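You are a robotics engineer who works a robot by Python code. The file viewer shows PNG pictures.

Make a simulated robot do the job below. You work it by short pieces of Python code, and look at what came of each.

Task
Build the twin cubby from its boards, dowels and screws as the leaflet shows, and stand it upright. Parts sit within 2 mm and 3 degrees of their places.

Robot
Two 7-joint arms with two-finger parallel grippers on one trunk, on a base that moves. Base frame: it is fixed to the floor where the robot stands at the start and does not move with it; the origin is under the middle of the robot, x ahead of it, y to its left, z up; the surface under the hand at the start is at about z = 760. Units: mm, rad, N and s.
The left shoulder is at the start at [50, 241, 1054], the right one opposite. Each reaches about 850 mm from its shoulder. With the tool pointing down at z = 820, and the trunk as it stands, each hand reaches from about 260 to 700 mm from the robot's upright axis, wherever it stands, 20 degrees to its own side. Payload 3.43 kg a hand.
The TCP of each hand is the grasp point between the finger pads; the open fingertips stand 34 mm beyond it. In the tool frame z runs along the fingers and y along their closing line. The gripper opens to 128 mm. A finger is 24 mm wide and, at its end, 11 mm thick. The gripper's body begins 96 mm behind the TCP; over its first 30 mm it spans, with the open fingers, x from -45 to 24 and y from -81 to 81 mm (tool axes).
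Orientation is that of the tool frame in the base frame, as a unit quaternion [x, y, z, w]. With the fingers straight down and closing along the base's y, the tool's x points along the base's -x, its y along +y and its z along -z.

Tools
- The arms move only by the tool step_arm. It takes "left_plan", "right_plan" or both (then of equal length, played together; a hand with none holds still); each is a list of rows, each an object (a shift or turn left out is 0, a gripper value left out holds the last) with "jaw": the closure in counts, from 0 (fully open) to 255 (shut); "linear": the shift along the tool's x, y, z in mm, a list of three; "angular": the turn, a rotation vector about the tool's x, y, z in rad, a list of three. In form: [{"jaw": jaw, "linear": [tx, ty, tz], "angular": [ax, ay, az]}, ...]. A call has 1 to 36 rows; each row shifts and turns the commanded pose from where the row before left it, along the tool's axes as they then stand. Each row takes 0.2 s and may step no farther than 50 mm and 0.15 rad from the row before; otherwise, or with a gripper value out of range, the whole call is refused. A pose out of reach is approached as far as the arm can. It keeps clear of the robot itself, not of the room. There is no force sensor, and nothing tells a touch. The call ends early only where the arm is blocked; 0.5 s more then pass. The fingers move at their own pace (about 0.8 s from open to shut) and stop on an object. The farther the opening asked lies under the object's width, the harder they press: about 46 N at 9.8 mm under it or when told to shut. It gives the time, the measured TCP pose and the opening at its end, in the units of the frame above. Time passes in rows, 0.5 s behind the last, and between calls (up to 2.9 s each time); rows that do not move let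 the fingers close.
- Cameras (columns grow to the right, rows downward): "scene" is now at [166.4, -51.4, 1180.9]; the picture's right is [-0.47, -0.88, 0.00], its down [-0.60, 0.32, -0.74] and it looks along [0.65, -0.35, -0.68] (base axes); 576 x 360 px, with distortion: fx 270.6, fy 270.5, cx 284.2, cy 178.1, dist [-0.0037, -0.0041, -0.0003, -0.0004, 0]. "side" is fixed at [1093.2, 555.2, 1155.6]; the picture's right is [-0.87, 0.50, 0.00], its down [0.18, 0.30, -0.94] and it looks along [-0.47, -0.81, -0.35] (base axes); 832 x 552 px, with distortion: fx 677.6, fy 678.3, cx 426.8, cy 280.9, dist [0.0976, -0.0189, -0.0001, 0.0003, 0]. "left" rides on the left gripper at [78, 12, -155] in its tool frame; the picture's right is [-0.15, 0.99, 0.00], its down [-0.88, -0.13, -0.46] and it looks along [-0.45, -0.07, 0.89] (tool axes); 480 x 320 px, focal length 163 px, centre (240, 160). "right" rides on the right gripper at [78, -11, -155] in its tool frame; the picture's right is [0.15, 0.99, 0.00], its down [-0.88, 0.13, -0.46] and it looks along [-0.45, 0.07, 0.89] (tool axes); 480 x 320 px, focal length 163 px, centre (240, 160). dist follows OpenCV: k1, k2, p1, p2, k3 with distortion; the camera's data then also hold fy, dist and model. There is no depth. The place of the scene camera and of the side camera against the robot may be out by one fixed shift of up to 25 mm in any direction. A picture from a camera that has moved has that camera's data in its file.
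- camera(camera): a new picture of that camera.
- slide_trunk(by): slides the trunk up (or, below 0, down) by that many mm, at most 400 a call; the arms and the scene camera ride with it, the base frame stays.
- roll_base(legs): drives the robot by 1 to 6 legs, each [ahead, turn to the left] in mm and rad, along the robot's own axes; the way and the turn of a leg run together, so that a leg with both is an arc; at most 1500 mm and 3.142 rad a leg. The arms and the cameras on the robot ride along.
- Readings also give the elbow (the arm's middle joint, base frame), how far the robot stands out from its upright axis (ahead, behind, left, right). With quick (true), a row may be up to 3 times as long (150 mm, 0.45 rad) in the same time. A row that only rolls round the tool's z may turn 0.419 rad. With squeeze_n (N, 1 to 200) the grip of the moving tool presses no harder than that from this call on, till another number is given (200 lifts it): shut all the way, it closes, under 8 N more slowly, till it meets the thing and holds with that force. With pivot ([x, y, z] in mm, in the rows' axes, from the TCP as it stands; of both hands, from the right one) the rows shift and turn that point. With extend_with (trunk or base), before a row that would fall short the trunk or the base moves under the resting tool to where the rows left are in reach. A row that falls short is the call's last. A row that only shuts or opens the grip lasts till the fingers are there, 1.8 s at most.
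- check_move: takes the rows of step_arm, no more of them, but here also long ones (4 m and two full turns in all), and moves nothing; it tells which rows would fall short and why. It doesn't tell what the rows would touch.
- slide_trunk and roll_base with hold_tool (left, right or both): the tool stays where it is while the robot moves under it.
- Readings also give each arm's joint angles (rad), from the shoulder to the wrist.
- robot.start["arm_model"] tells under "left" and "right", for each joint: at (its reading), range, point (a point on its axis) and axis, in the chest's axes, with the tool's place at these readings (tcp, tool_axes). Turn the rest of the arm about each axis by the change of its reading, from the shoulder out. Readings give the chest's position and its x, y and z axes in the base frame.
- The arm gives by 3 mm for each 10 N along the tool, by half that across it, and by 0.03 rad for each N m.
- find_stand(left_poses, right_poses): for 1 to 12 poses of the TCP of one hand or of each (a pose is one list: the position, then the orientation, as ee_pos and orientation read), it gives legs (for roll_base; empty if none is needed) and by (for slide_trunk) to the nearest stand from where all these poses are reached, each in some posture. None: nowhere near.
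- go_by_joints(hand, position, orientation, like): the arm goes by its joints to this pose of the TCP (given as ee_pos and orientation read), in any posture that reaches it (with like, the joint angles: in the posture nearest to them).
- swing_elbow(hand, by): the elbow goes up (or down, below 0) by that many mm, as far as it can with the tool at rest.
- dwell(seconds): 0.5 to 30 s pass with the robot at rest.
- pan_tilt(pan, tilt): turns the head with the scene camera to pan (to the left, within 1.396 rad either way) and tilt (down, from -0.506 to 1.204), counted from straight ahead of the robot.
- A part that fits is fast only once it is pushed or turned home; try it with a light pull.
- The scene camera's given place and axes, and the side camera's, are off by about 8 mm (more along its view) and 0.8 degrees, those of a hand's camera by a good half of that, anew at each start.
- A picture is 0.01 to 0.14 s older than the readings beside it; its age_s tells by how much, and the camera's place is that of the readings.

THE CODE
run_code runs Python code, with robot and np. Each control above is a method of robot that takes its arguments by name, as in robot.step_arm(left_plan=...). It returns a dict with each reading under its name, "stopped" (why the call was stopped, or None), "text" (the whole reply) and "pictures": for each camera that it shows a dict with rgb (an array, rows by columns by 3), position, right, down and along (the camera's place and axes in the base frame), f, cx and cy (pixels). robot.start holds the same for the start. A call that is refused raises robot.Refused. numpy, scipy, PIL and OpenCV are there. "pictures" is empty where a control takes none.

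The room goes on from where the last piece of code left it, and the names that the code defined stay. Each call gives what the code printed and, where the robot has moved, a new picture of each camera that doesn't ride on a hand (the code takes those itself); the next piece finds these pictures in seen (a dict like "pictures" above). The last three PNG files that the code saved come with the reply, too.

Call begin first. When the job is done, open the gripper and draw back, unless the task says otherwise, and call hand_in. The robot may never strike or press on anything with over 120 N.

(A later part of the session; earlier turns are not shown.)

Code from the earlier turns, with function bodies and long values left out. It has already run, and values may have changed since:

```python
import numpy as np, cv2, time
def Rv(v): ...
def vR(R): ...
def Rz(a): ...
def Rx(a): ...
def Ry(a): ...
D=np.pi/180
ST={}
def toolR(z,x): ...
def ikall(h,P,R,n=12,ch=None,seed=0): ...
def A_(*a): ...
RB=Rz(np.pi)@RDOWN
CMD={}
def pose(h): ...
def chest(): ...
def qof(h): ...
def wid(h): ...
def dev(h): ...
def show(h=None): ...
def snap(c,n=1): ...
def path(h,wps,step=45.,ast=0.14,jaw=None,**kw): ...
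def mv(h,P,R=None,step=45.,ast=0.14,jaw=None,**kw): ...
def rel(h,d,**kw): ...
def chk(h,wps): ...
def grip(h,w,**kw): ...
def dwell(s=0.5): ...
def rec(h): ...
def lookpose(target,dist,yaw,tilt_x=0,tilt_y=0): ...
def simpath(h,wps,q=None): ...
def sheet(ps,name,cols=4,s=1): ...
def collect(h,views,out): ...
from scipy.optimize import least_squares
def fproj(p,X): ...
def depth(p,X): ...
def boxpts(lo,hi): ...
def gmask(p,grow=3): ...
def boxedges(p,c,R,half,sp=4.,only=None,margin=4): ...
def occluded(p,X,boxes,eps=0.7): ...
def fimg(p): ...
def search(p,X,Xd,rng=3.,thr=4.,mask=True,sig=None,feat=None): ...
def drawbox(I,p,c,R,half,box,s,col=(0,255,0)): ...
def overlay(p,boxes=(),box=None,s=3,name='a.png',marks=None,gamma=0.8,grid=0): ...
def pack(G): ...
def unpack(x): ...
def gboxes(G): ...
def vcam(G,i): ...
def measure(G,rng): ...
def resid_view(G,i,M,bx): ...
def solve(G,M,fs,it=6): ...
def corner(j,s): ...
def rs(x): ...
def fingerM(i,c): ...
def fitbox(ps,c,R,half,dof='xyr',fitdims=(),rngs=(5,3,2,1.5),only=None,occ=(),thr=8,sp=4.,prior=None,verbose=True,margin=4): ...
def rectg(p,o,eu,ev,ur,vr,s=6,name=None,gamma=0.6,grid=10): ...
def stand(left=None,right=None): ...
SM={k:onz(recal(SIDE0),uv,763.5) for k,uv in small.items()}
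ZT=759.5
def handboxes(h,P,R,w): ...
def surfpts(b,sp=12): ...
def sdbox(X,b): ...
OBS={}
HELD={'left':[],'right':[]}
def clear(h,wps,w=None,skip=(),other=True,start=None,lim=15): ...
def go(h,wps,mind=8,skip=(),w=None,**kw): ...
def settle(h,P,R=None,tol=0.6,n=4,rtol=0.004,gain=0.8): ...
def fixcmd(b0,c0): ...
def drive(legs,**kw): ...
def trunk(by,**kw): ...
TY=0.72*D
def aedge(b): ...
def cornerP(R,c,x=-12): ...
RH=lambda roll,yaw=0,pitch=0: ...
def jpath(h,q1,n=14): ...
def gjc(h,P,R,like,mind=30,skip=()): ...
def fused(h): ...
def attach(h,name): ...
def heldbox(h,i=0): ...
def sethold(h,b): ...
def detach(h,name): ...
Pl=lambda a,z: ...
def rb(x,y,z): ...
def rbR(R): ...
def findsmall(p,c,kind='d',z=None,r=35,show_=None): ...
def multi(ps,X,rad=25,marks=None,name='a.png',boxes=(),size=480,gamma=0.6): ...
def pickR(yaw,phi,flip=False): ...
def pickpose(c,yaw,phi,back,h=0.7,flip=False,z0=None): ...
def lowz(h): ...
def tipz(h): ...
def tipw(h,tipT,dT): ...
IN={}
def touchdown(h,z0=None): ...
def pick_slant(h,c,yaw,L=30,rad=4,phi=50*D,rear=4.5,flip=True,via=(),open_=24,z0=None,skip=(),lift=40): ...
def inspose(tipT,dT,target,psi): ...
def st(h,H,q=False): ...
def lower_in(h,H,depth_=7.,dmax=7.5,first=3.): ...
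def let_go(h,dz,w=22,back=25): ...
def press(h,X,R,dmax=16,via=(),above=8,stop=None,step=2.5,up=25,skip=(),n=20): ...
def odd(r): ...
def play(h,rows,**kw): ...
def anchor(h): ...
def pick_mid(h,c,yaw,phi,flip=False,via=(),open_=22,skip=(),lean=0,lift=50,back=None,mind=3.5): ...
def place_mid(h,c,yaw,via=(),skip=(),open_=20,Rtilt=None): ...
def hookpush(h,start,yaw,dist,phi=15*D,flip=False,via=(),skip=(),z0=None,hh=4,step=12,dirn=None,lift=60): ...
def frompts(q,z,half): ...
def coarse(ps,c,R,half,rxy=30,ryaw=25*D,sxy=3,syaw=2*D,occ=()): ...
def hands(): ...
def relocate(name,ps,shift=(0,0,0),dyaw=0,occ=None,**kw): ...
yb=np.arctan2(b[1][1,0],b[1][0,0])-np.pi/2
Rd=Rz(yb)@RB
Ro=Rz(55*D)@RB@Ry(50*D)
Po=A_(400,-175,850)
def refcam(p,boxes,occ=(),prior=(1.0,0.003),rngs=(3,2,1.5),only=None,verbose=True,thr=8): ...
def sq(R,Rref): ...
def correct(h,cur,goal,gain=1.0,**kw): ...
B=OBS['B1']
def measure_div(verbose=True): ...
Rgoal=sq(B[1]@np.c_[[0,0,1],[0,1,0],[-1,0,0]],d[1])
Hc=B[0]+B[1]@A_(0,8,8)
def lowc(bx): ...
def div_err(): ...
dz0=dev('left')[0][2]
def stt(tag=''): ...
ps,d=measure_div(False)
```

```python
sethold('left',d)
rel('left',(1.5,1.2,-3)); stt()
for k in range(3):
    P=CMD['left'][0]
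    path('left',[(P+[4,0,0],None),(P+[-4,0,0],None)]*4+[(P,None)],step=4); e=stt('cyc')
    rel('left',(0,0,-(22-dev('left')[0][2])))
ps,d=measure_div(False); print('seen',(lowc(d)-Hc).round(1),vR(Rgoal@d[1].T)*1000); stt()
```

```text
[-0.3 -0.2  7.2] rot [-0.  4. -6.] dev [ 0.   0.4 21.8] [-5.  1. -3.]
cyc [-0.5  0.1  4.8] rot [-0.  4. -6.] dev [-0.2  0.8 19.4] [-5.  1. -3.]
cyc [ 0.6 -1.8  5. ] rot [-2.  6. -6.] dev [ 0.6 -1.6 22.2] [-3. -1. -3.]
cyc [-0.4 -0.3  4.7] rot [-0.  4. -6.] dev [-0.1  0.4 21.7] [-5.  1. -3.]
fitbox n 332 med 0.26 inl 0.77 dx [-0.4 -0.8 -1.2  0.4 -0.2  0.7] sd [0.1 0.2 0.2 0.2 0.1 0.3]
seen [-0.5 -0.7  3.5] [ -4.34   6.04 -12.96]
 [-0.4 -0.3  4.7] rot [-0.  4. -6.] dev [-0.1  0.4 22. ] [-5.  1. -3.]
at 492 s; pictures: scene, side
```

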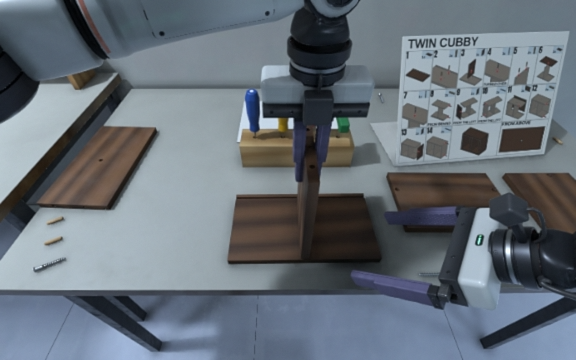

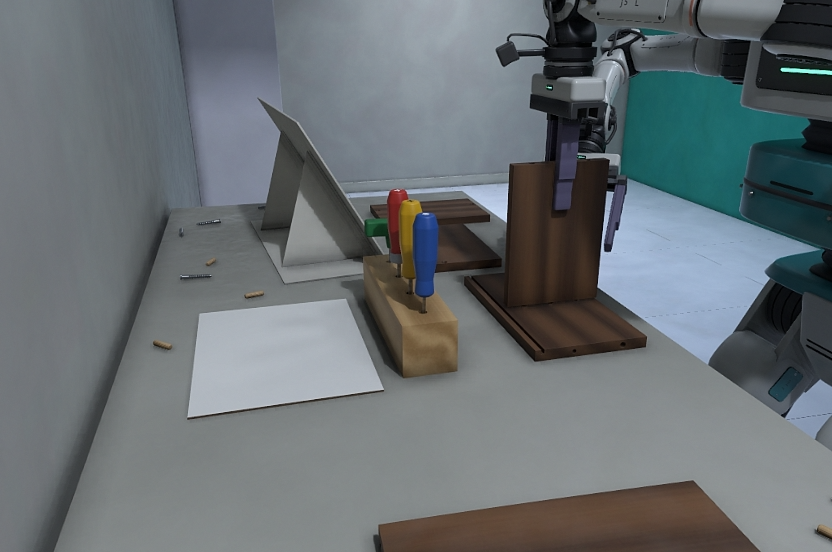

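```python
for k in range(3):
    rel('left',(0,0,-(26.5-dev('left')[0][2])),step=2); stt()
    P=CMD['left'][0]
    path('left',[(P+[4,0,0],None),(P+[-4,0,0],None)]*3+[(P,None)],step=4); e=stt('cyc')
ps,d=measure_div(False); print('seen',(lowc(d)-Hc).round(1),vR(Rgoal@d[1].T)*1000)
multi(ps[:2],Hc+[0,0,15],95,None,boxes=[],size=700);
```

```text
[ 0.1 -0.8  4.6] rot [ 3.  7. -6.] dev [-0.1  0.5 26.4] [-8. -2. -3.]
cyc [ 0.8 -1.6  1.6] rot [ 1. 10. -6.] dev [-0.1 -0.8 23.4] [-6. -5. -3.]
 [ 2.2 -0.4  0.7] rot [ 0. 14. -6.] dev [ 0.7  0.3 25.6] [-5. -9. -3.]
cyc [ 2.  -0.1 -0.2] rot [ 0. 14. -6.] dev [ 0.5  0.6 24.7] [-5. -9. -3.]
 [ 2.3  0.2 -0.7] rot [-2. 16. -6.] dev [ 0.5  0.5 26. ] [ -3. -11.  -3.]
cyc [ 2.9 -0.5 -1.9] rot [-2. 14. -6.] dev [ 1.4 -0.1 24.8] [-3. -9. -3.]
fitbox n 294 med 0.17 inl 0.93 dx [-1.3  0.4  3.9 -0.3  1.9  0.1] sd [0.1 0.1 0.2 0.1 0.1 0.2]
seen [-0.4 -0.4  2. ] [ 0.88 -4.5  -7.3 ]
at 502 s; pictures: scene, side, a.png
```

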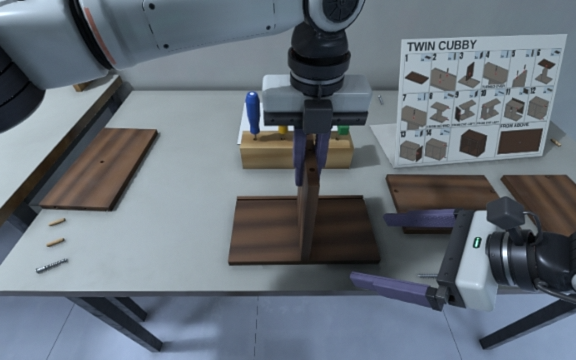

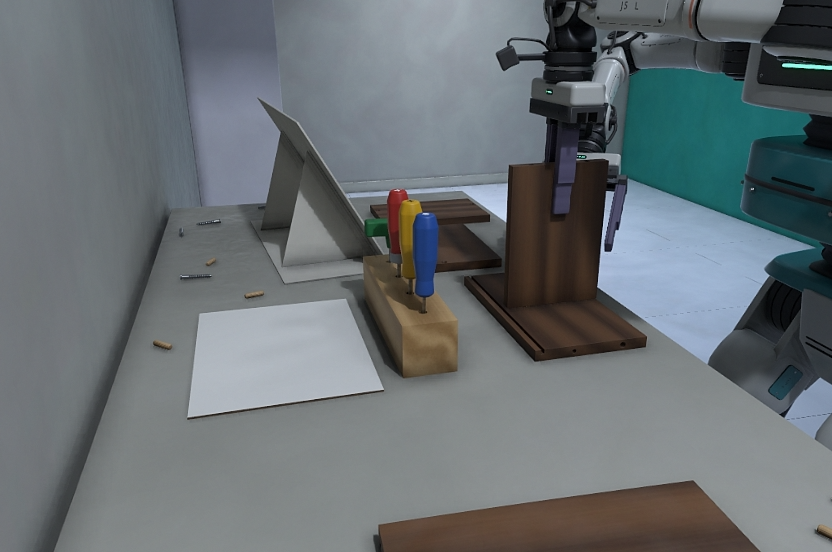

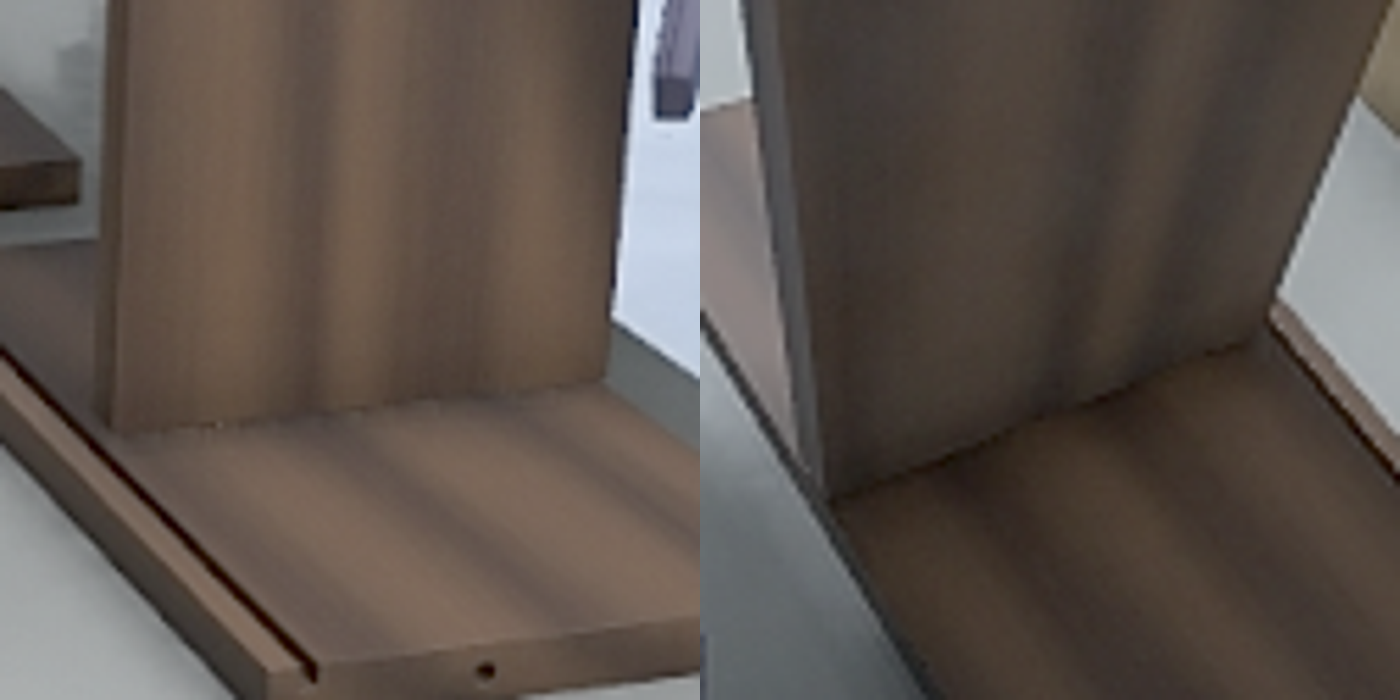

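```python
rel('left',(0,0,dev('left')[0][2]-1),step=5); print(dev('left'))
grip('left',45); HELD['left']=[]; OBS['DIV']=d; OBS.pop('dw1'); OBS.pop('dw2')
rel('left',(0,0,90),step=20); anchor('left')
top=Hc+[0,0,210]
for y in(-46,46,-46):
    t=press('left',top+B[1]@A_(0,y,0),Rd,dmax=24,step=3,above=6,up=12); anchor('left')
rel('left',(0,0,50)); 
def measure_static(name,ref,cams=('side','right','scene'),**kw):
    ps=[snap(c,3) for c in cams]; hb=OBS[name]
    ps=[refcam(p,ref,[hb]+(hands() if p['cam'] in('side','scene') else []),verbose=False) for p in ps]
    return ps,fitbox(ps,*hb,dof='xyzpqr',prior=(2,0.01),occ=hands()[:8],only=lambda ax,s,sil:sil,thr=6)
ps,d=measure_static('DIV',[B]); print('seen',(lowc(d)-Hc).round(1),vR(Rgoal@d[1].T)*1000)
multi(ps[:2],Hc+[0,0,15],95,None,boxes=[],size=700);
```

```text
(array([2.05, 0.17, 0.4 ]), array([-0.01, -0.  , -0.  ]))
press [[4.3, -0.2], [0.2, -1.3], [0.2, 1.7], [0.2, 4.7], [0.2, 7.7], [0.2, 10.7], [0.2, 13.7], [0.1, 16.6], [0.1, 19.6], [0.2, 22.7], [0.2, 25.7]] xy [-0.9  0.1]
press [[3.2, 2.0], [0.4, 2.2], [0.4, 5.2], [0.4, 8.2], [0.4, 11.2], [0.3, 14.1], [0.2, 17.0], [-1.3, 18.5], [-1.4, 21.4], [0.0, 25.8]] xy [-1.9 -1.2]
press [[2.6, 1.0], [0.6, 2.0], [0.6, 5.0], [0.5, 7.9], [0.5, 10.9], [0.5, 13.9], [0.3, 16.7], [0.2, 19.6], [0.1, 22.5], [-0.5, 24.9]] xy [2.2 0.4]
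fitbox n 324 med 0.16 inl 0.96 dx [-0.3 -0.1 -0.5  0.1 -0.4 -0.3] sd [0.1 0.1 0.1 0.1 0.1 0.1]
seen [-0.3 -0.4  1.5] [-0.11 -0.6  -4.  ]
at 533 s; pictures: scene, side, a.png
```

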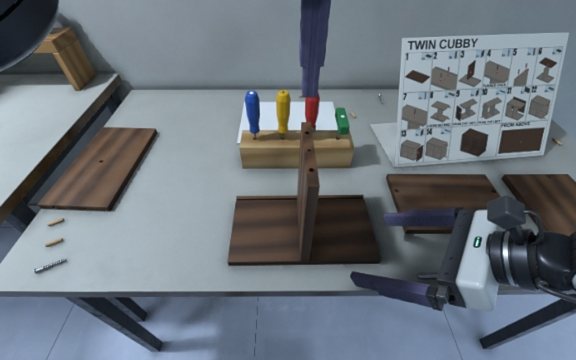

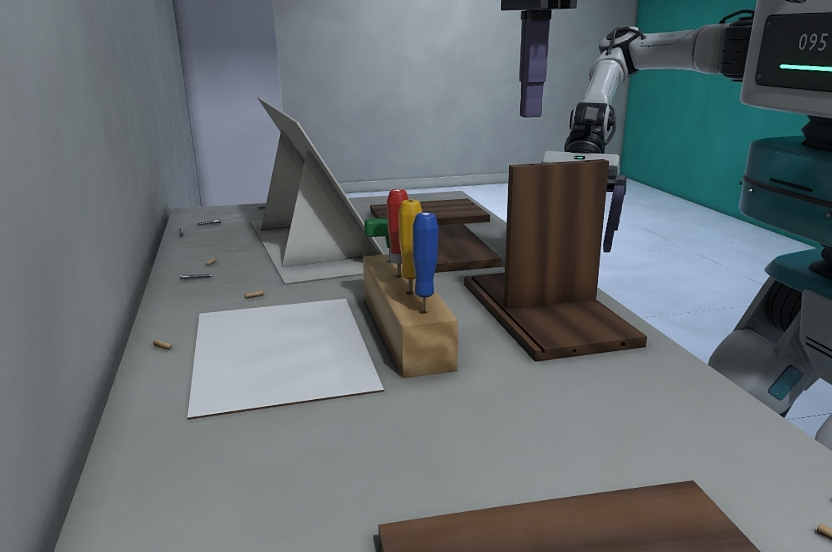

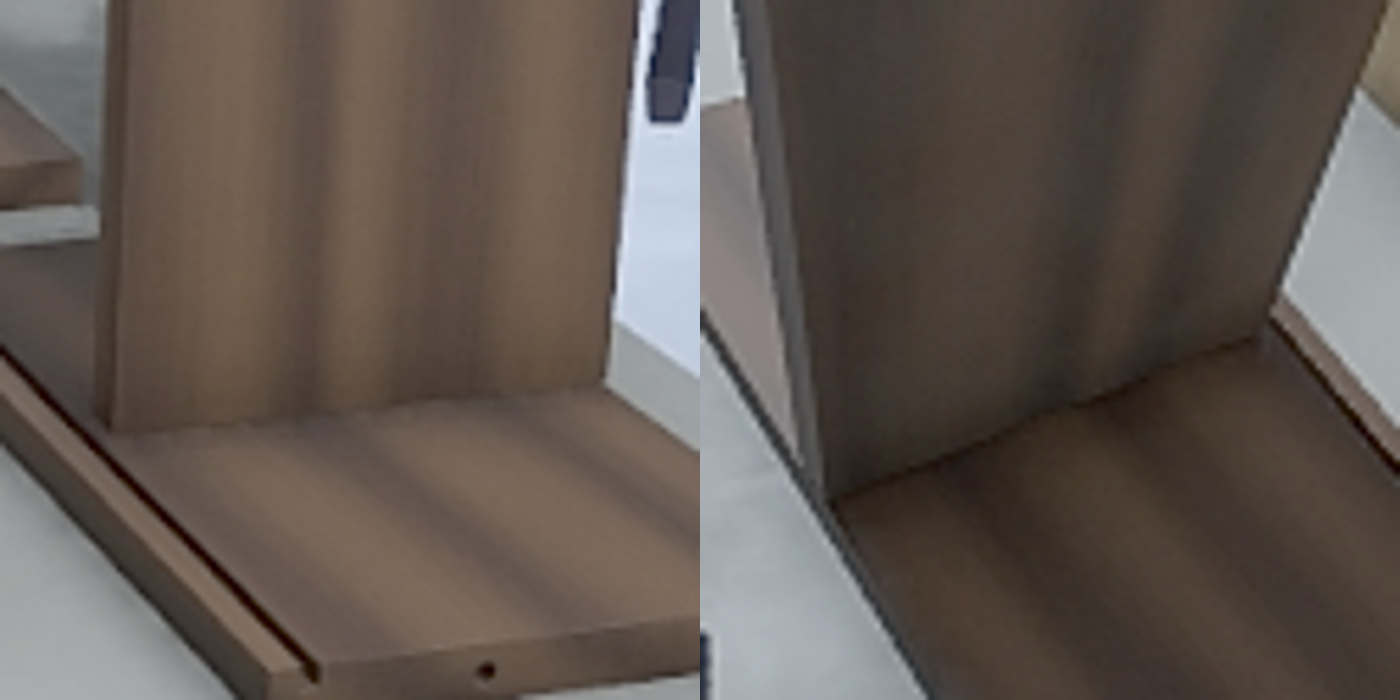

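```python
OBS['DIV']=d
def rockpress(h,X,R,axis,dmax=26,amp=4.5,cycles=4,reps=2,above=6,up=12,via=(),skip=()):
    X=np.array(X,float); Pp=X-R[:,2]*34; axis=np.array(axis,float)
    if wid(h)>3: grip(h,0)
    go(h,list(via)+[(Pp+[0,0,above+12],R),(Pp+[0,0,above],R)],mind=3,skip=skip); settle(h,Pp+[0,0,above],R,tol=1.0,n=3); anchor(h)
    rel(h,(0,0,-above-4),step=3); z0=tipz(h)[2]-X[2]; log=[]
    for k in range(reps):
        rel(h,(0,0,-(dmax-dev(h)[0][2])),step=4); P=CMD[h][0]
        path(h,[(P+axis*amp,None),(P-axis*amp,None)]*cycles+[(P,None)],step=amp+.01)
        log.append((round(tipz(h)[2]-X[2],1),round(dev(h)[0][2],1)))
    print('rock z0 %.1f'%z0,np.array(log).tolist(),'xy',(tipz(h)-X)[:2].round(1))
    rel(h,(0,0,dev(h)[0][2]+up),step=8); anchor(h)
rockpress('left',top,Rd,B[1][:,1])
rel('left',(0,0,50))
ps,d=measure_static('DIV',[B]); print('seen',(lowc(d)-Hc).round(1),vR(Rgoal@d[1].T)*1000)
multi(ps[:2],Hc+[0,0,15],95,None,boxes=[],size=700);
```

```text
rock z0 -0.3 [[-0.8, 25.5], [-0.9, 25.9]] xy [-0.2 -0.8]
fitbox n 341 med 0.18 inl 0.95 dx [-0.2 -0.  -1.4  0.  -0.1 -0. ] sd [0.1 0.1 0.1 0.1 0.1 0.2]
seen [-0.4 -0.4  0.1] [-0.54  0.29 -3.58]
at 548 s; pictures: scene, side, a.png
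```

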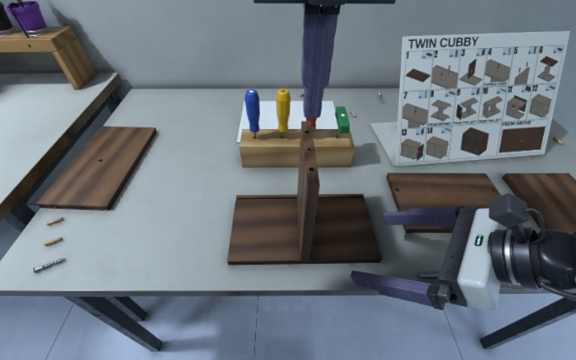

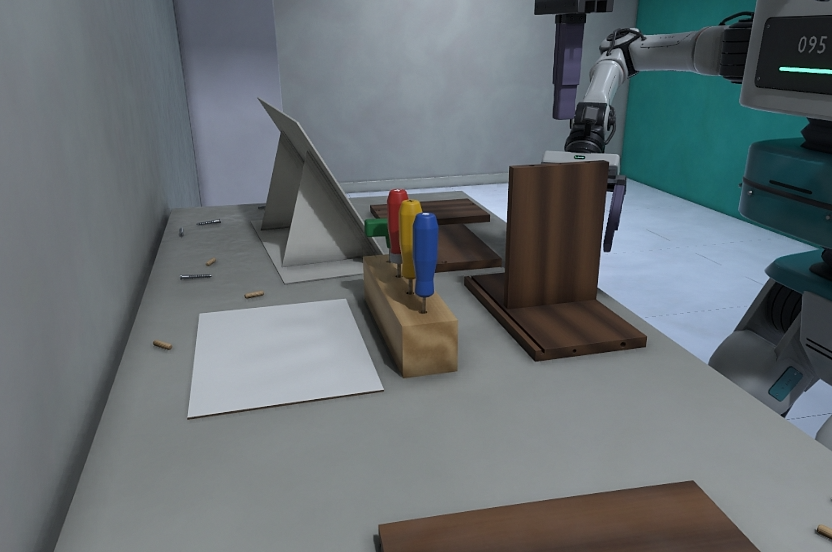

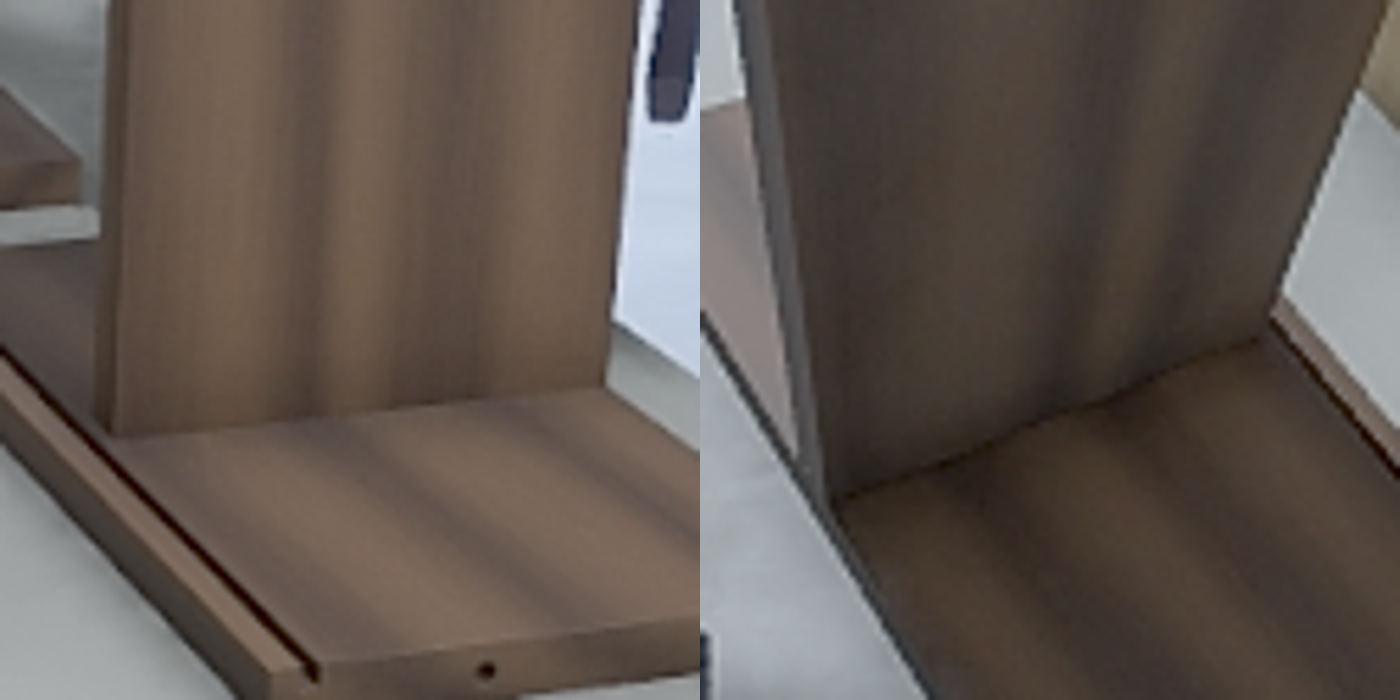

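```python
OBS['DIV']=(Hc+[0,0,104],Rgoal,A_(104,72,8))
go('right',[(Po+[-40,-120,100],Ro)])
c,yaw=SM['s1']; OBS.pop('s1')
P,R=pickpose(c,yaw,50*D,15,flip=True)
print(qof('left')); 
for o in ikall('left',P,R,n=10)[:4]: print('  ',o[0],round(o[2],2),o[3].round(0))
for via in ([(A_(440,200,1060),RB),(A_(400,380,950),Rz(60*D)@RB)],[(A_(440,200,1060),RB),(A_(400,380,950),Rz(-120*D)@RB)]):
    print(chk('left',via+[(P+[0,0,60],R),(P,R)])[:200])
```

```text
[ 1.93 -0.03 -1.45  1.03  1.83 -1.85 -2.  ]
   [ 1.2   1.63 -1.81  1.46 -0.39  0.97  1.25] 0.76 [  55.  550. 1109.]
   [-0.36  1.01  0.46  1.45 -1.22  1.39  1.68] 0.61 [ 17. 507. 961.]
   [-0.3   0.95  0.49  1.45  1.83 -1.47 -1.43] 0.54 [ 22. 496. 943.]
   [-0.79  2.03 -0.41  1.45 -2.62 -1.   -2.49] 0.24 [ 162.  521. 1193.]
every row is in reach
left hand would fall short: row 3, 4, 5, 6, 7 (row 3: joint 6, 7 at its end (1 is at the shoulder); short by 58.0 mm and 0.559 rad; another posture of the arm reaches the last pose; with extend_with t
at 549 s; pictures: scene, side
```

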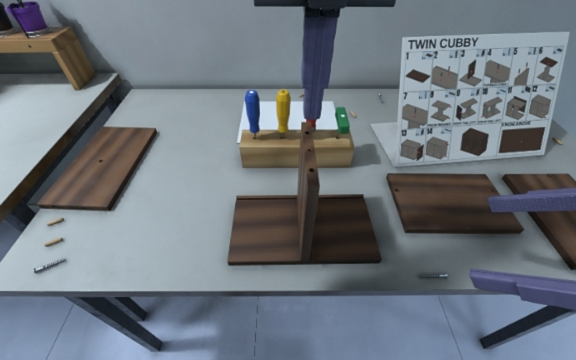

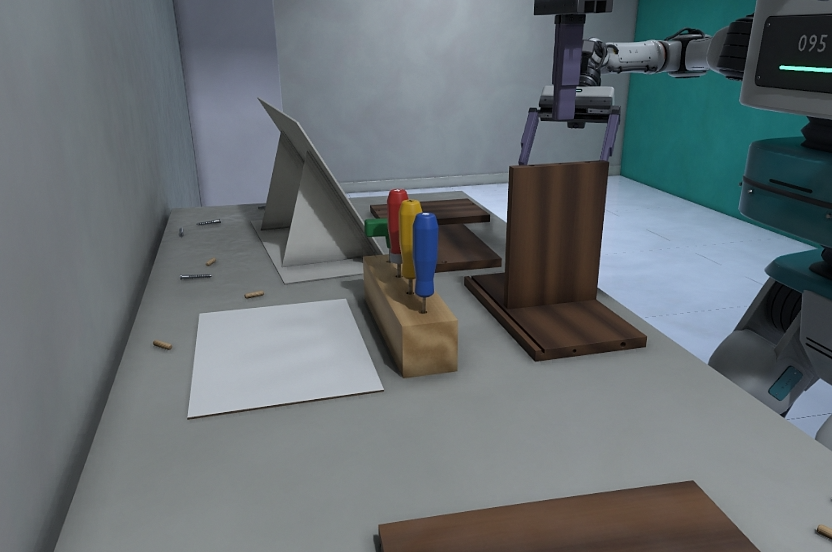

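```python
pick_slant('left',c,yaw,L=50,rad=4.4,rear=10,via=[(A_(440,200,1060),RB),(A_(400,380,950),Rz(60*D)@RB)])
p=snap('left',2); t,dw=tipw('left',*IN['left'][:2]); multi([p,snap('scene',2)],t-dw*25,40,[t,t-dw*50])
Pf=Hc+B[1]@A_(0,72-50,60); print(Pf)
for dz in(0,117):
  ch=(chest()[0]+[0,0,dz],chest()[1])
  for nm,P,R in(('grip',Pf,RH(0,yb-TY)),('over',A_(Pf[0],Pf[1],ZT+148),RH(np.pi,yb-TY))):
    print(dz,nm)
    for o in ikall('right',P,R,ch=ch)[:4]: print('  ',o[0],round(o[2],2),o[3].round(0))
ch=(chest()[0]+[0,0,117],chest()[1])
for z in (1100,1170,1250,1300):
    print(z,[(o[0],round(o[2],2)) for o in ikall('left',A_(486,-39,z),RB,ch=ch,n=8)[:2]])
```

```text
picked w 5.7 5.7 tipT [-16.8   0.   62.8] [-0.64 -0.    0.77]
[463.84 -39.43 835.5 ]
0 grip
   [-0.03  0.21 -0.94  1.92  1.78  0.95  1.37] 0.59 [  56. -290.  806.]
   [-0.13  0.13 -0.83  1.92 -1.42 -0.83 -1.8 ] 0.53 [  28. -267.  805.]
0 over
   [-0.15  0.04 -0.79  2.12 -1.23 -0.82  0.98] 0.39 [  23. -239.  804.]
117 grip
   [ 0.08  0.23 -1.12  1.5  -1.52 -1.07 -1.3 ] 0.64 [  90. -296.  926.]
   [ 0.02  0.2  -1.02  1.5   1.54  0.99  1.84] 0.6 [  70. -286.  923.]
117 over
   [-0.17  0.1  -0.79  1.78 -1.6  -0.77  1.55] 0.5 [  18. -259.  922.]
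   [-0.23  0.03 -0.7   1.78  1.46  0.67 -1.59] 0.43 [  -1. -239.  925.]
   [-0.46 -0.35 -0.36  1.78  0.62  0.26 -1.07] 0.05 [ -56. -128.  963.]
1100 [(array([ 1.96,  0.02, -1.8 ,  1.21, -1.13,  1.51,  1.14]), np.float64(0.42)), (array([ 1.87,  0.03, -1.66,  1.21,  1.88, -1.61, -1.97]), np.float64(0.4))]
1170 [(array([ 2.09, -0.02, -1.79,  1.09, -1.01,  1.62,  1.07]), np.float64(0.38)), (array([ 2.  , -0.01, -1.64,  1.09,  1.98, -1.71, -2.03]), np.float64(0.3))]
1250 [(array([ 2.21, -0.11, -1.79,  0.84, -0.91,  1.79,  0.95]), np.float64(0.22)), (array([ 2.13, -0.1 , -1.62,  0.84,  2.06, -1.86, -2.15]), np.float64(0.15))]
1300 [(array([ 2.26, -0.22, -1.79,  0.56, -0.89,  1.94,  0.83]), np.float64(0.06)), (array([ 2.2 , -0.21, -1.59,  0.56,  2.05, -1.99, -2.27]), np.float64(0.01))]
at 562 s; pictures: scene, side, a.png
```

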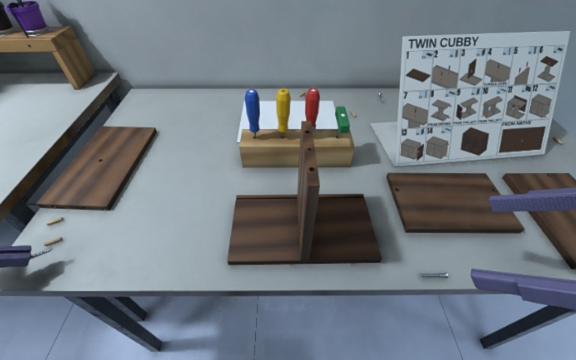

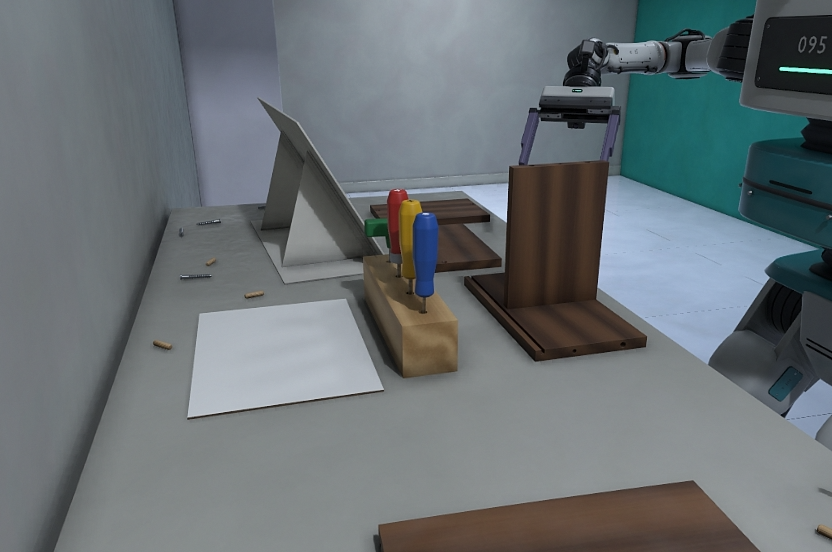

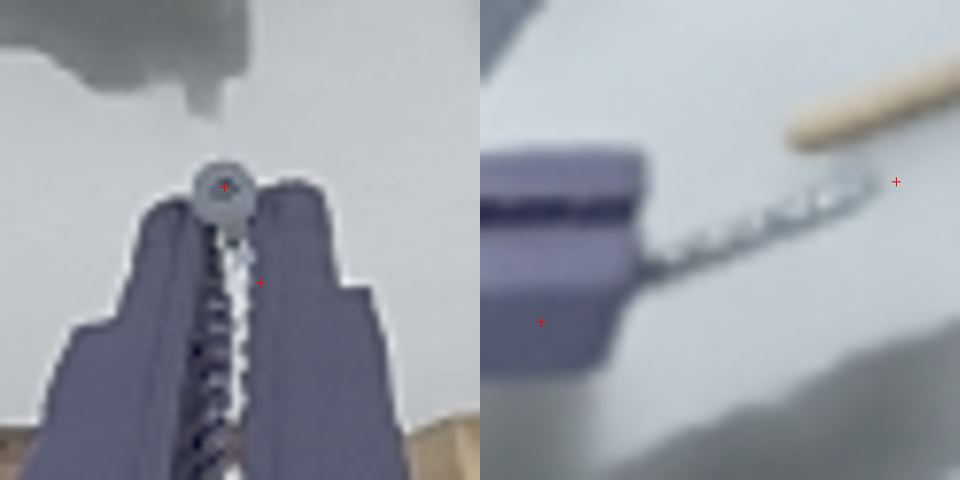

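```python
tipT,dT,L=IN['left']; HELD['left']=[(tipT-dT*25,np.c_[dT,[0,1,0],np.cross(dT,[0,1,0])],A_(25,4,4))]
go('left',[(A_(400,420,930),None)])
trunk(105); drive([(-130,0)]); show()
Rf=RH(0,yb-TY)
for o in ikall('right',Pf+[-130,0,40],Rf)[:4]: print('  ',o[0],round(o[2],2),o[3].round(0))
for o in ikall('right',Pf,Rf)[:4]: print('  ',o[0],round(o[2],2),o[3].round(0))
ch=(A_(120,0,chest()[0][2]),np.eye(3))
for o in ikall('right',A_(500,20,ZT+148),RH(np.pi,np.pi/2),ch=ch)[:4]: print('over',o[0],round(o[2],2),o[3].round(0))
for o in ikall('right',A_(500,20,ZT+76),RH(0,np.pi/2),ch=ch)[:4]: print('up',o[0],round(o[2],2),o[3].round(0))
```

```text
chest z 1217.4 
base [-125.49   -2.29   -0.01] 
left p [ 267.8  420.1 1037.9] x [-0.33  0.55 -0.77] z [ 0.4  -0.65 -0.64] w 5.6 q [ 1.64  1.8  -1.72  1.78  2.37 -1.13 -1.28] elb [-123.  546. 1208.] dev [0. 0. 0.] [0. 0. 0.]mrad
right p [ 227.3 -293.4 1053.2] x [0.37 0.53 0.77] z [ 0.44  0.63 -0.64] w 127.9 q [ 1.78  1.92 -1.78  2.31 -1.09  0.9  -0.74] elb [-162. -538. 1193.] dev [0. 0. 0.] [0. 0. 0.]mrad
t 566.8 base [-125.49   -2.29   -0.01] chestz 1216.8 stopped None
   [-0.02  0.21 -0.97  1.71  1.64  0.96  1.63] 0.62 [ -71. -291.  910.]
   [-0.07  0.18 -0.91  1.71 -1.55 -0.9  -1.51] 0.58 [ -84. -282.  909.]
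   [ 0.32  0.09 -0.96  1.2   1.67  0.85  1.9 ] 0.49 [  32. -254.  926.]
   [ 0.26  0.04 -0.83  1.2  -1.58 -0.76 -1.25] 0.45 [  16. -241.  920.]
over [ 0.8   0.73 -1.54  1.59 -0.05  0.71  0.86] 0.92 [ 346. -432. 1046.]
over [ 0.08  0.2  -0.29  1.59  1.78 -1.29 -1.53] 0.61 [ 214. -298.  915.]
over [ 1.15  0.67 -2.04  1.59  0.52  0.78  0.45] 0.52 [ 399. -418. 1104.]
over [ 1.13  0.67 -2.02  1.59 -2.65 -0.77 -2.67] 0.21 [ 396. -420. 1101.]
up [ 0.4   0.52 -1.02  1.32 -0.61  0.95 -2.06] 0.92 [ 287. -380.  965.]
up [ 0.57  0.58 -1.32  1.32 -0.28  0.88 -2.25] 0.75 [ 320. -395.  992.]
up [ 0.13  0.24 -0.42  1.32 -1.22  1.25 -1.8 ] 0.64 [ 229. -307.  919.]
up [ 0.11  0.17 -0.31  1.32  1.82 -1.33  1.37] 0.57 [ 221. -287.  914.]
at 567 s; pictures: scene, side
```

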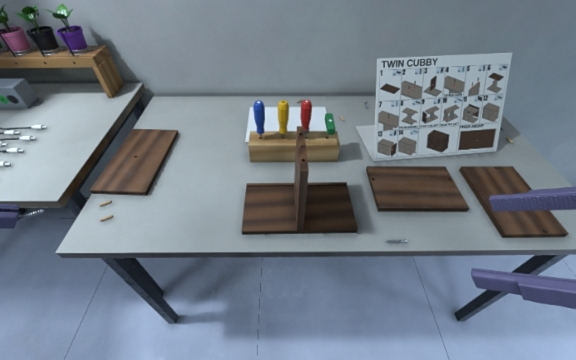

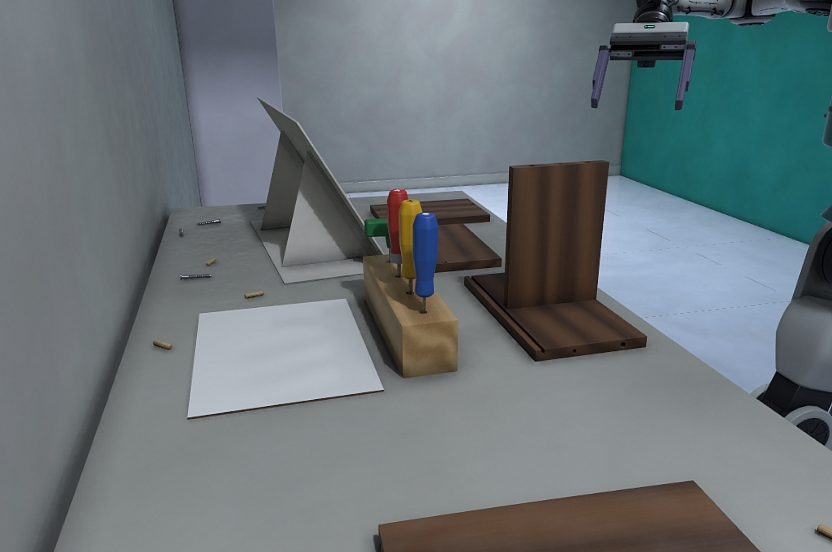

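```python
lib15 = r'''
# the assembly: parts in the cubby's frame (x along the length, y to the front, z up, origin under the bottom's middle)
PARTS={'bottom':(A_(0,0,8),A_(144,80,8)),'div':(A_(0,8,120),A_(8,72,104))}
ASM={}
def asmboxes(F=None,names=None):
    c,R=F or ASM['F']
    return [(c+R@p,R,h) for k,(p,h) in PARTS.items() if names is None or k in names]
def asm_obs():
    for k in [k for k in OBS if k.startswith('asm_')]: OBS.pop(k)
    if not ASM.get('hand'):
        for k,b in zip(PARTS,asmboxes()): OBS['asm_'+k]=b
def asm_take(h):
    P,R=pose(h); c,Rc=ASM['F']; ASM['hand']=h; ASM['T']=(R.T@(c-P),R.T@Rc); HELD[h]=asmboxes(ASM['T']); asm_obs()
def asm_now():
    if ASM.get('hand'):
        P,R=pose(ASM['hand']); t,Rt=ASM['T']; ASM['F']=(P+R@t,R@Rt)
    return ASM['F']
def asm_drop():
    asm_now(); HELD[ASM['hand']]=[]; ASM['hand']=None; asm_obs()
def hand_for(F):
    t,Rt=ASM['T']; R=F[1]@Rt.T; return F[0]-R@t,R
def X_(*p): c,R=asm_now(); return c+R@A_(*p)
def fitasm(ps,F=None,dof='xyzpqr',rngs=(4,3,2,1.5),prior=(3,0.02),occ=None,thr=7,names=None,verbose=True,piv=(0,0,120)):
    c,R=F or asm_now(); idx=['xyzpqr'.index(k) for k in dof]; occ=hands() if occ is None else occ
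    pv=c+R@A_(*piv); sg=np.array([prior[0] if i<3 else prior[1]*100 for i in idx])
    def mk(x):
        v=np.zeros(6); v[idx]=x; Rr=Rv(v[3:]/100); return pv+v[:3]+Rr@(c-pv),Rr@R
    x=np.zeros(len(idx))
    for rng in rngs:
        F=mk(x); bx=asmboxes(F); M=[]
        for p in ps:
            LS=[];UV=[];N=[]
            for i,(k,(ce,Rr,h)) in enumerate(zip(PARTS,bx)):
                if names and k not in names: continue
                L,d,sil=boxedges(p,ce,Rr,h,4.,lambda ax,s,sil:sil)
                if not len(L): continue
                X=ce+(L*h)@Rr.T; ok,uv,n,b=search(p,X,d@Rr.T,rng,thr)
                oth=[b_ for j,b_ in enumerate(bx) if j!=i]
                ok&=~occluded(p,X,oth+[o for o in occ if sdbox(p['position'][None],o)[0]>1])
                for b_ in oth: ok&=sdbox(X,b_)>1.0
                LS.append((X[ok]-F[0])@F[1]);UV.append(uv[ok]);N.append(n[ok])
            if LS: M.append((p,*map(np.concatenate,(LS,UV,N))))
        def res(x):
            c1,R1=mk(x); return np.concatenate([((fproj(p,c1+L@R1.T)-uv)*n).sum(1) for p,L,uv,n in M]+[x/sg*0.5])
        s=least_squares(res,x,loss='cauchy',f_scale=max(0.25,rng/4)); x=s.x
    r=s.fun[:-len(x)]
    if verbose: print('fitasm n',[len(m[1]) for m in M],'med %.2f inl %.2f'%(np.median(np.abs(r)),(np.abs(r)<.6).mean()),'dx',x.round(1))
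    return mk(x)
def asm_set(F):
    ASM['F']=F
    if ASM.get('hand'): asm_take(ASM['hand'])
    asm_obs()
def lower_until(h,n=12,step=2.,dz=2.0):
    anchor(h)
    for i in range(n):
        rel(h,(0,0,-step))
        if dev(h)[0][2]>dz: break
    return dev(h)[0][2]
'''
open('lib15.py','w').write(lib15); exec(lib15)
ASM['F']=(B[0]-[0,0,8],B[1]); OBS.pop('B1'); OBS.pop('DIV'); asm_obs()
go('right',[(rb(360,-260,1080),RB)]); grip('right',50)
drive([(235,0)])
Pt=X_(0,4,224-20); Rt=Rz(yb)@RB
go('right',[(Pt+[0,0,85],Rt)]); settle('right',Pt+[0,0,85],Rt,n=3,tol=1); anchor('right'); show('right')
mv('right',Pt,Rt,step=20); print(grip('right',0)); asm_take('right')
rel('right',(0,0,15),step=5); show('right')
F1=(A_(500,30,ZT+15),Rz(np.pi+TY))
P1,R1=hand_for(F1); print(chk('right',[(P1,R1)])[:200],clear('right',[(P1,R1)],lim=25))
s=snap('side',2); overlay(s,asmboxes(asm_now()),(430,100,700,380),3);
```

```text
base [107.83  -0.73  -0.01] 
right p [ 490.  -38. 1050.] x [ 1.    0.02 -0.  ] z [-0.  0. -1.] w 49.7 q [ 1.79  0.36 -1.57  1.86 -1.35  1.58  1.47] elb [ 447. -339. 1280.] dev [0. 0. 0.] [0. 0. 0.]mrad
15.9
right p [489.  -38.4 977.4] x [ 1.    0.02 -0.01] z [-0.01 -0.   -1.  ] w 15.9 q [ 1.68  0.36 -1.69  1.88 -1.5   1.47  1.49] elb [ 455. -333. 1246.] dev [-0.8  0.4 -1.1] [-5.  5. -3.]mrad
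every row is in reach {'table': (15.0, 'held', 0), 'rack': (12.2, 'held', 0)}
at 580 s; pictures: scene, side, a.png
```

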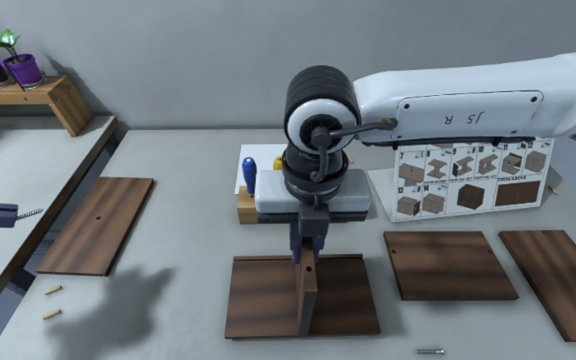

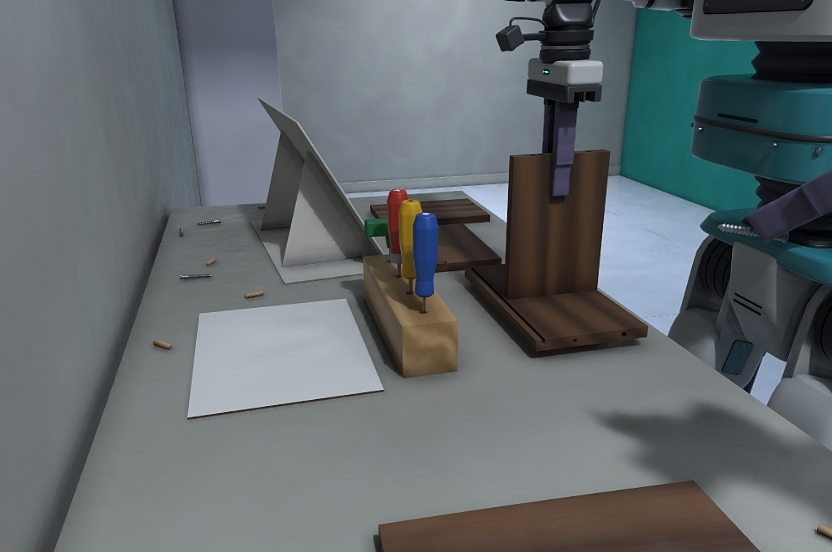

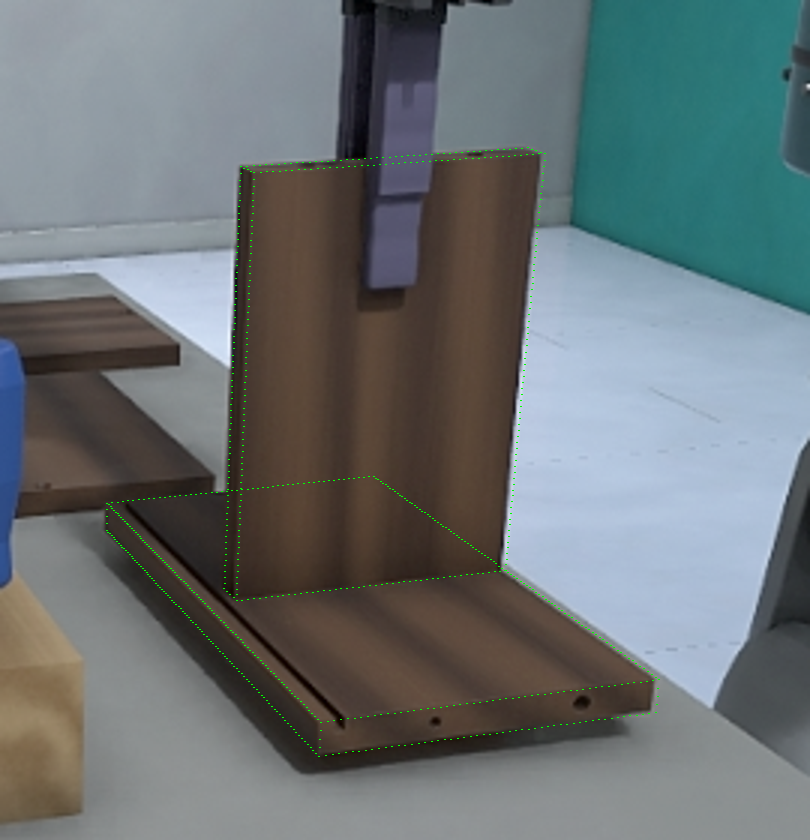

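```python
F1=(A_(493,30,ZT+15),Rz(np.pi+TY)); P1,R1=hand_for(F1)
Fm=(A_(475,0,ZT+18),Rz(np.pi*0.75+TY))
go('right',[hand_for(Fm),(P1,R1)],ast=0.09,step=25); settle('right',P1,R1,tol=1.5,n=2)
rel('right',(0,0,-10),step=5); dz=lower_until('right'); rel('right',(0,0,dz-0.5)); asm_drop(); grip('right',60)
rel('right',(0,0,85),step=25)
s=snap('side',2); sc=snap('scene',2)
c,R=ASM['F']; F=fitasm([s,sc],(A_(c[0],c[1],ZT),Rz(np.arctan2(R[1,0],R[0,0]))),dof='xyr'); asm_set(F); print(F[0],vR(F[1])/D)
def fixpose(zc,depth_=50,roll=0,F=None):
    c,R=F or ASM['F']; return c+R@A_(0,80-depth_,zc), toolR(-R[:,1],R[:,2])@Rz(roll)
Pf,Rf=fixpose(91)
wps=[(A_(493,-150,1070),None),(Pf-Rf[:,2]*140+[0,0,90],Rf@Ry(-35*D)),(Pf-Rf[:,2]*105+[0,0,8],Rf),(Pf,Rf)]
wps[0]=(wps[0][0],CMD['right'][1])
print(chk('right',wps)[:300],clear('right',wps,lim=20)); show('right')
```

```text
fitasm n [313, 192] med 0.13 inl 0.98 dx [ 0.6  0.2 -0.4]
[494.63  29.66 759.5 ] [  -0.     -0.   -179.35]
every row is in reach {}
right p [ 494.8   26.3 1047. ] x [-0.01  1.    0.  ] z [ 0.  0. -1.] w 60.8 q [ 1.73  0.15 -1.53  1.68 -1.41  1.62 -0.06] elb [ 462. -273. 1265.] dev [1.2 0.3 0.3] [ 2. -1.  2.]mrad
at 591 s; pictures: scene, side
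```

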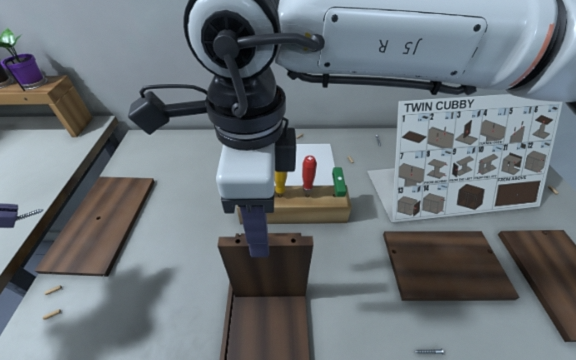

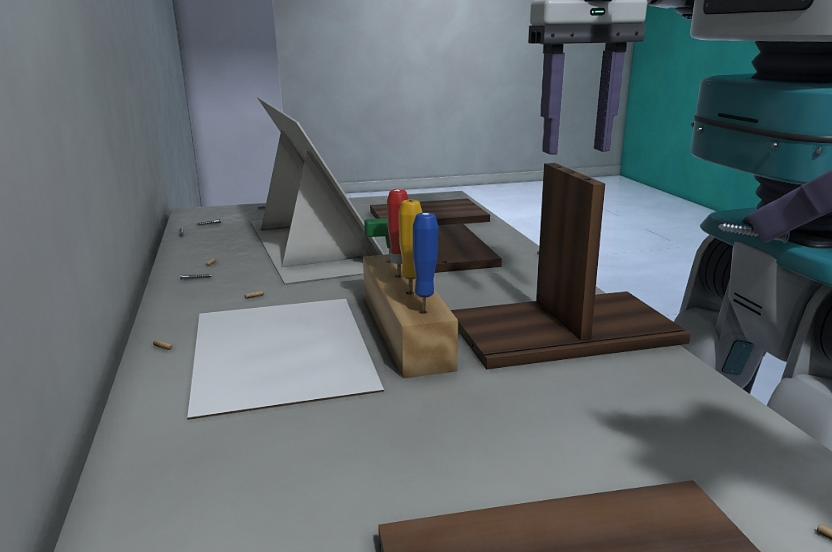

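```python
go('right',wps[:3]); settle('right',*wps[2],tol=1,n=3); anchor('right')
mv('right',Pf,Rf,step=20); settle('right',Pf,Rf,tol=1,n=2); print(grip('right',0)); asm_take('right'); show('right')
Pl=Pf+[0,0,100]
for sg in(1,-1):
    w=[(Pl,Rf),(Pl,Rf@Rz(sg*1.6)),(Pl,Rf@Rz(sg*np.pi*0.999)),(A_(Pf[0],Pf[1],ZT+133),Rf@Rz(sg*np.pi*0.999))]
    print(sg,chk('right',w)[:200],clear('right',w[:3],lim=25))
```

```text
15.4
right p [494.8  -0.7 849.6] x [-0.   -0.01  1.  ] z [-0.01  1.    0.01] w 15.4 q [ 0.53  0.61 -1.21  1.35 -0.39  0.92 -2.15] elb [ 294. -408.  991.] dev [-0.9 -0.4  0.7] [ 3. -1.  3.]mrad
1 every row is in reach {'table': (13.3, 'held', 0)}
-1 right hand would fall short: row 16, 17, 18, 19, 20, 21, 22, 23, 24, 25, 26, 28 (row 16: the arm would meet the robot's body; short by 0.0 mm and 0.087 rad; another posture of the arm reaches the last {'table': (13.3, 'held', 0), 'blue': (24.4, 'held', 1)}
at 600 s; pictures: scene, side
```

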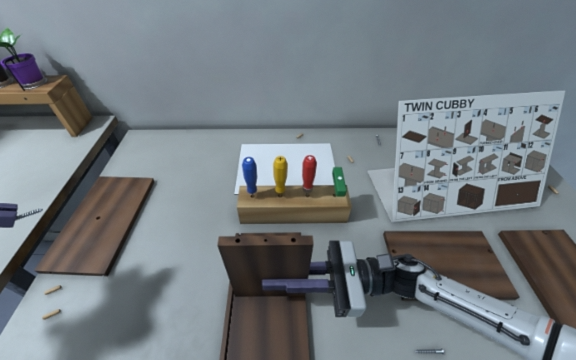

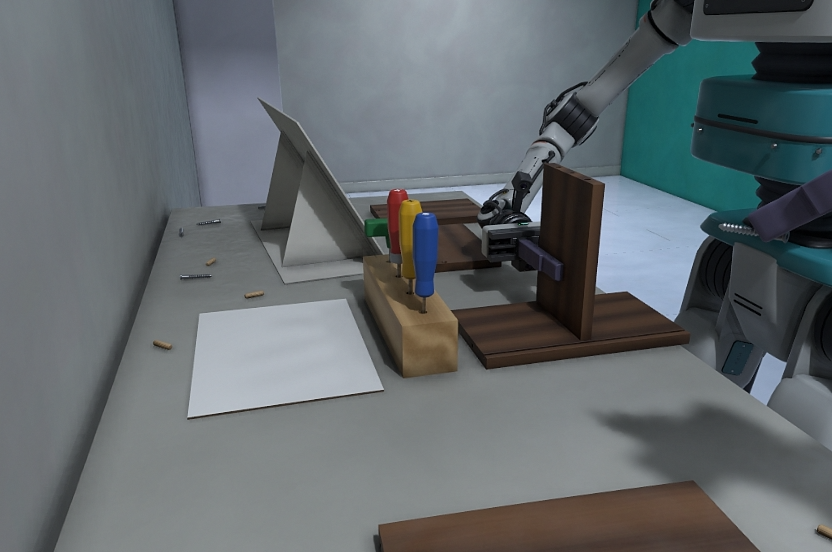

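```python
path('right',[(Pl,Rf),(Pl,Rf@Rz(1.6)),(Pl,Rf@Rz(np.pi*0.999))],step=15,ast=0.09); show('right')
def asm_look(cams=('side','scene'),n=2,**kw):
    ps=[snap(c,n) for c in cams]; F=fitasm(ps,**kw); asm_set(F); return ps,F
ps,F=asm_look(('side','scene','right'))
Fg=(A_(495,30,ZT+224),Rz(np.pi+TY)@Ry(np.pi))
print(F[0],vR(Fg[1]@F[1].T)*1000)
P1,R1=hand_for((Fg[0]+[0,0,8],Fg[1])); go('right',[(P1,R1)],mind=3,step=15); print(settle('right',P1,R1,n=3,rtol=0.003))
rel('right',(0,0,-4),step=4); dz=lower_until('right',step=1.5,dz=1.2); show('right')
ps,F=asm_look(('side','scene','right')); print(F[0],vR(Fg[1]@F[1].T)*1000)
overlay(ps[0],asmboxes(F),(430,100,730,380),3,marks=[X_(0,8,0)]);
```

```text
right p [495.9  -1.3 950.4] x [ 0.01 -0.   -1.  ] z [-0.01  1.   -0.  ] w 15.8 q [ 1.23  0.77 -2.    1.71  0.44  0.74  0.58] elb [ 374. -448. 1128.] dev [ 0.9 -1.  -0.1] [-2. -2. -0.]mrad
fitasm n [331, 208, 133] med 0.14 inl 0.96 dx [-0.5 -0.3  0.4  0.  -0.2 -0.4]
[ 494.14   28.4  1041.  ] [-3.31  6.79  3.2 ]
[ 0.42 -0.02  0.39]
right p [496.   -1.3 893.2] x [ 0. -0. -1.] z [-0.01  1.   -0.  ] w 15.8 q [ 1.1   0.69 -1.99  1.53  0.42  0.83  0.53] elb [ 375. -430. 1091.] dev [-0.5 -0.6  1.3] [6. 3. 4.]mrad
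fitasm n [328, 203, 132] med 0.14 inl 0.97 dx [ 0.5  0.3 -0.2 -0.2 -0.2  0.1]
[495.02  28.86 983.61] [-1.89  3.21  0.86]
at 615 s; pictures: scene, side, a.png
```

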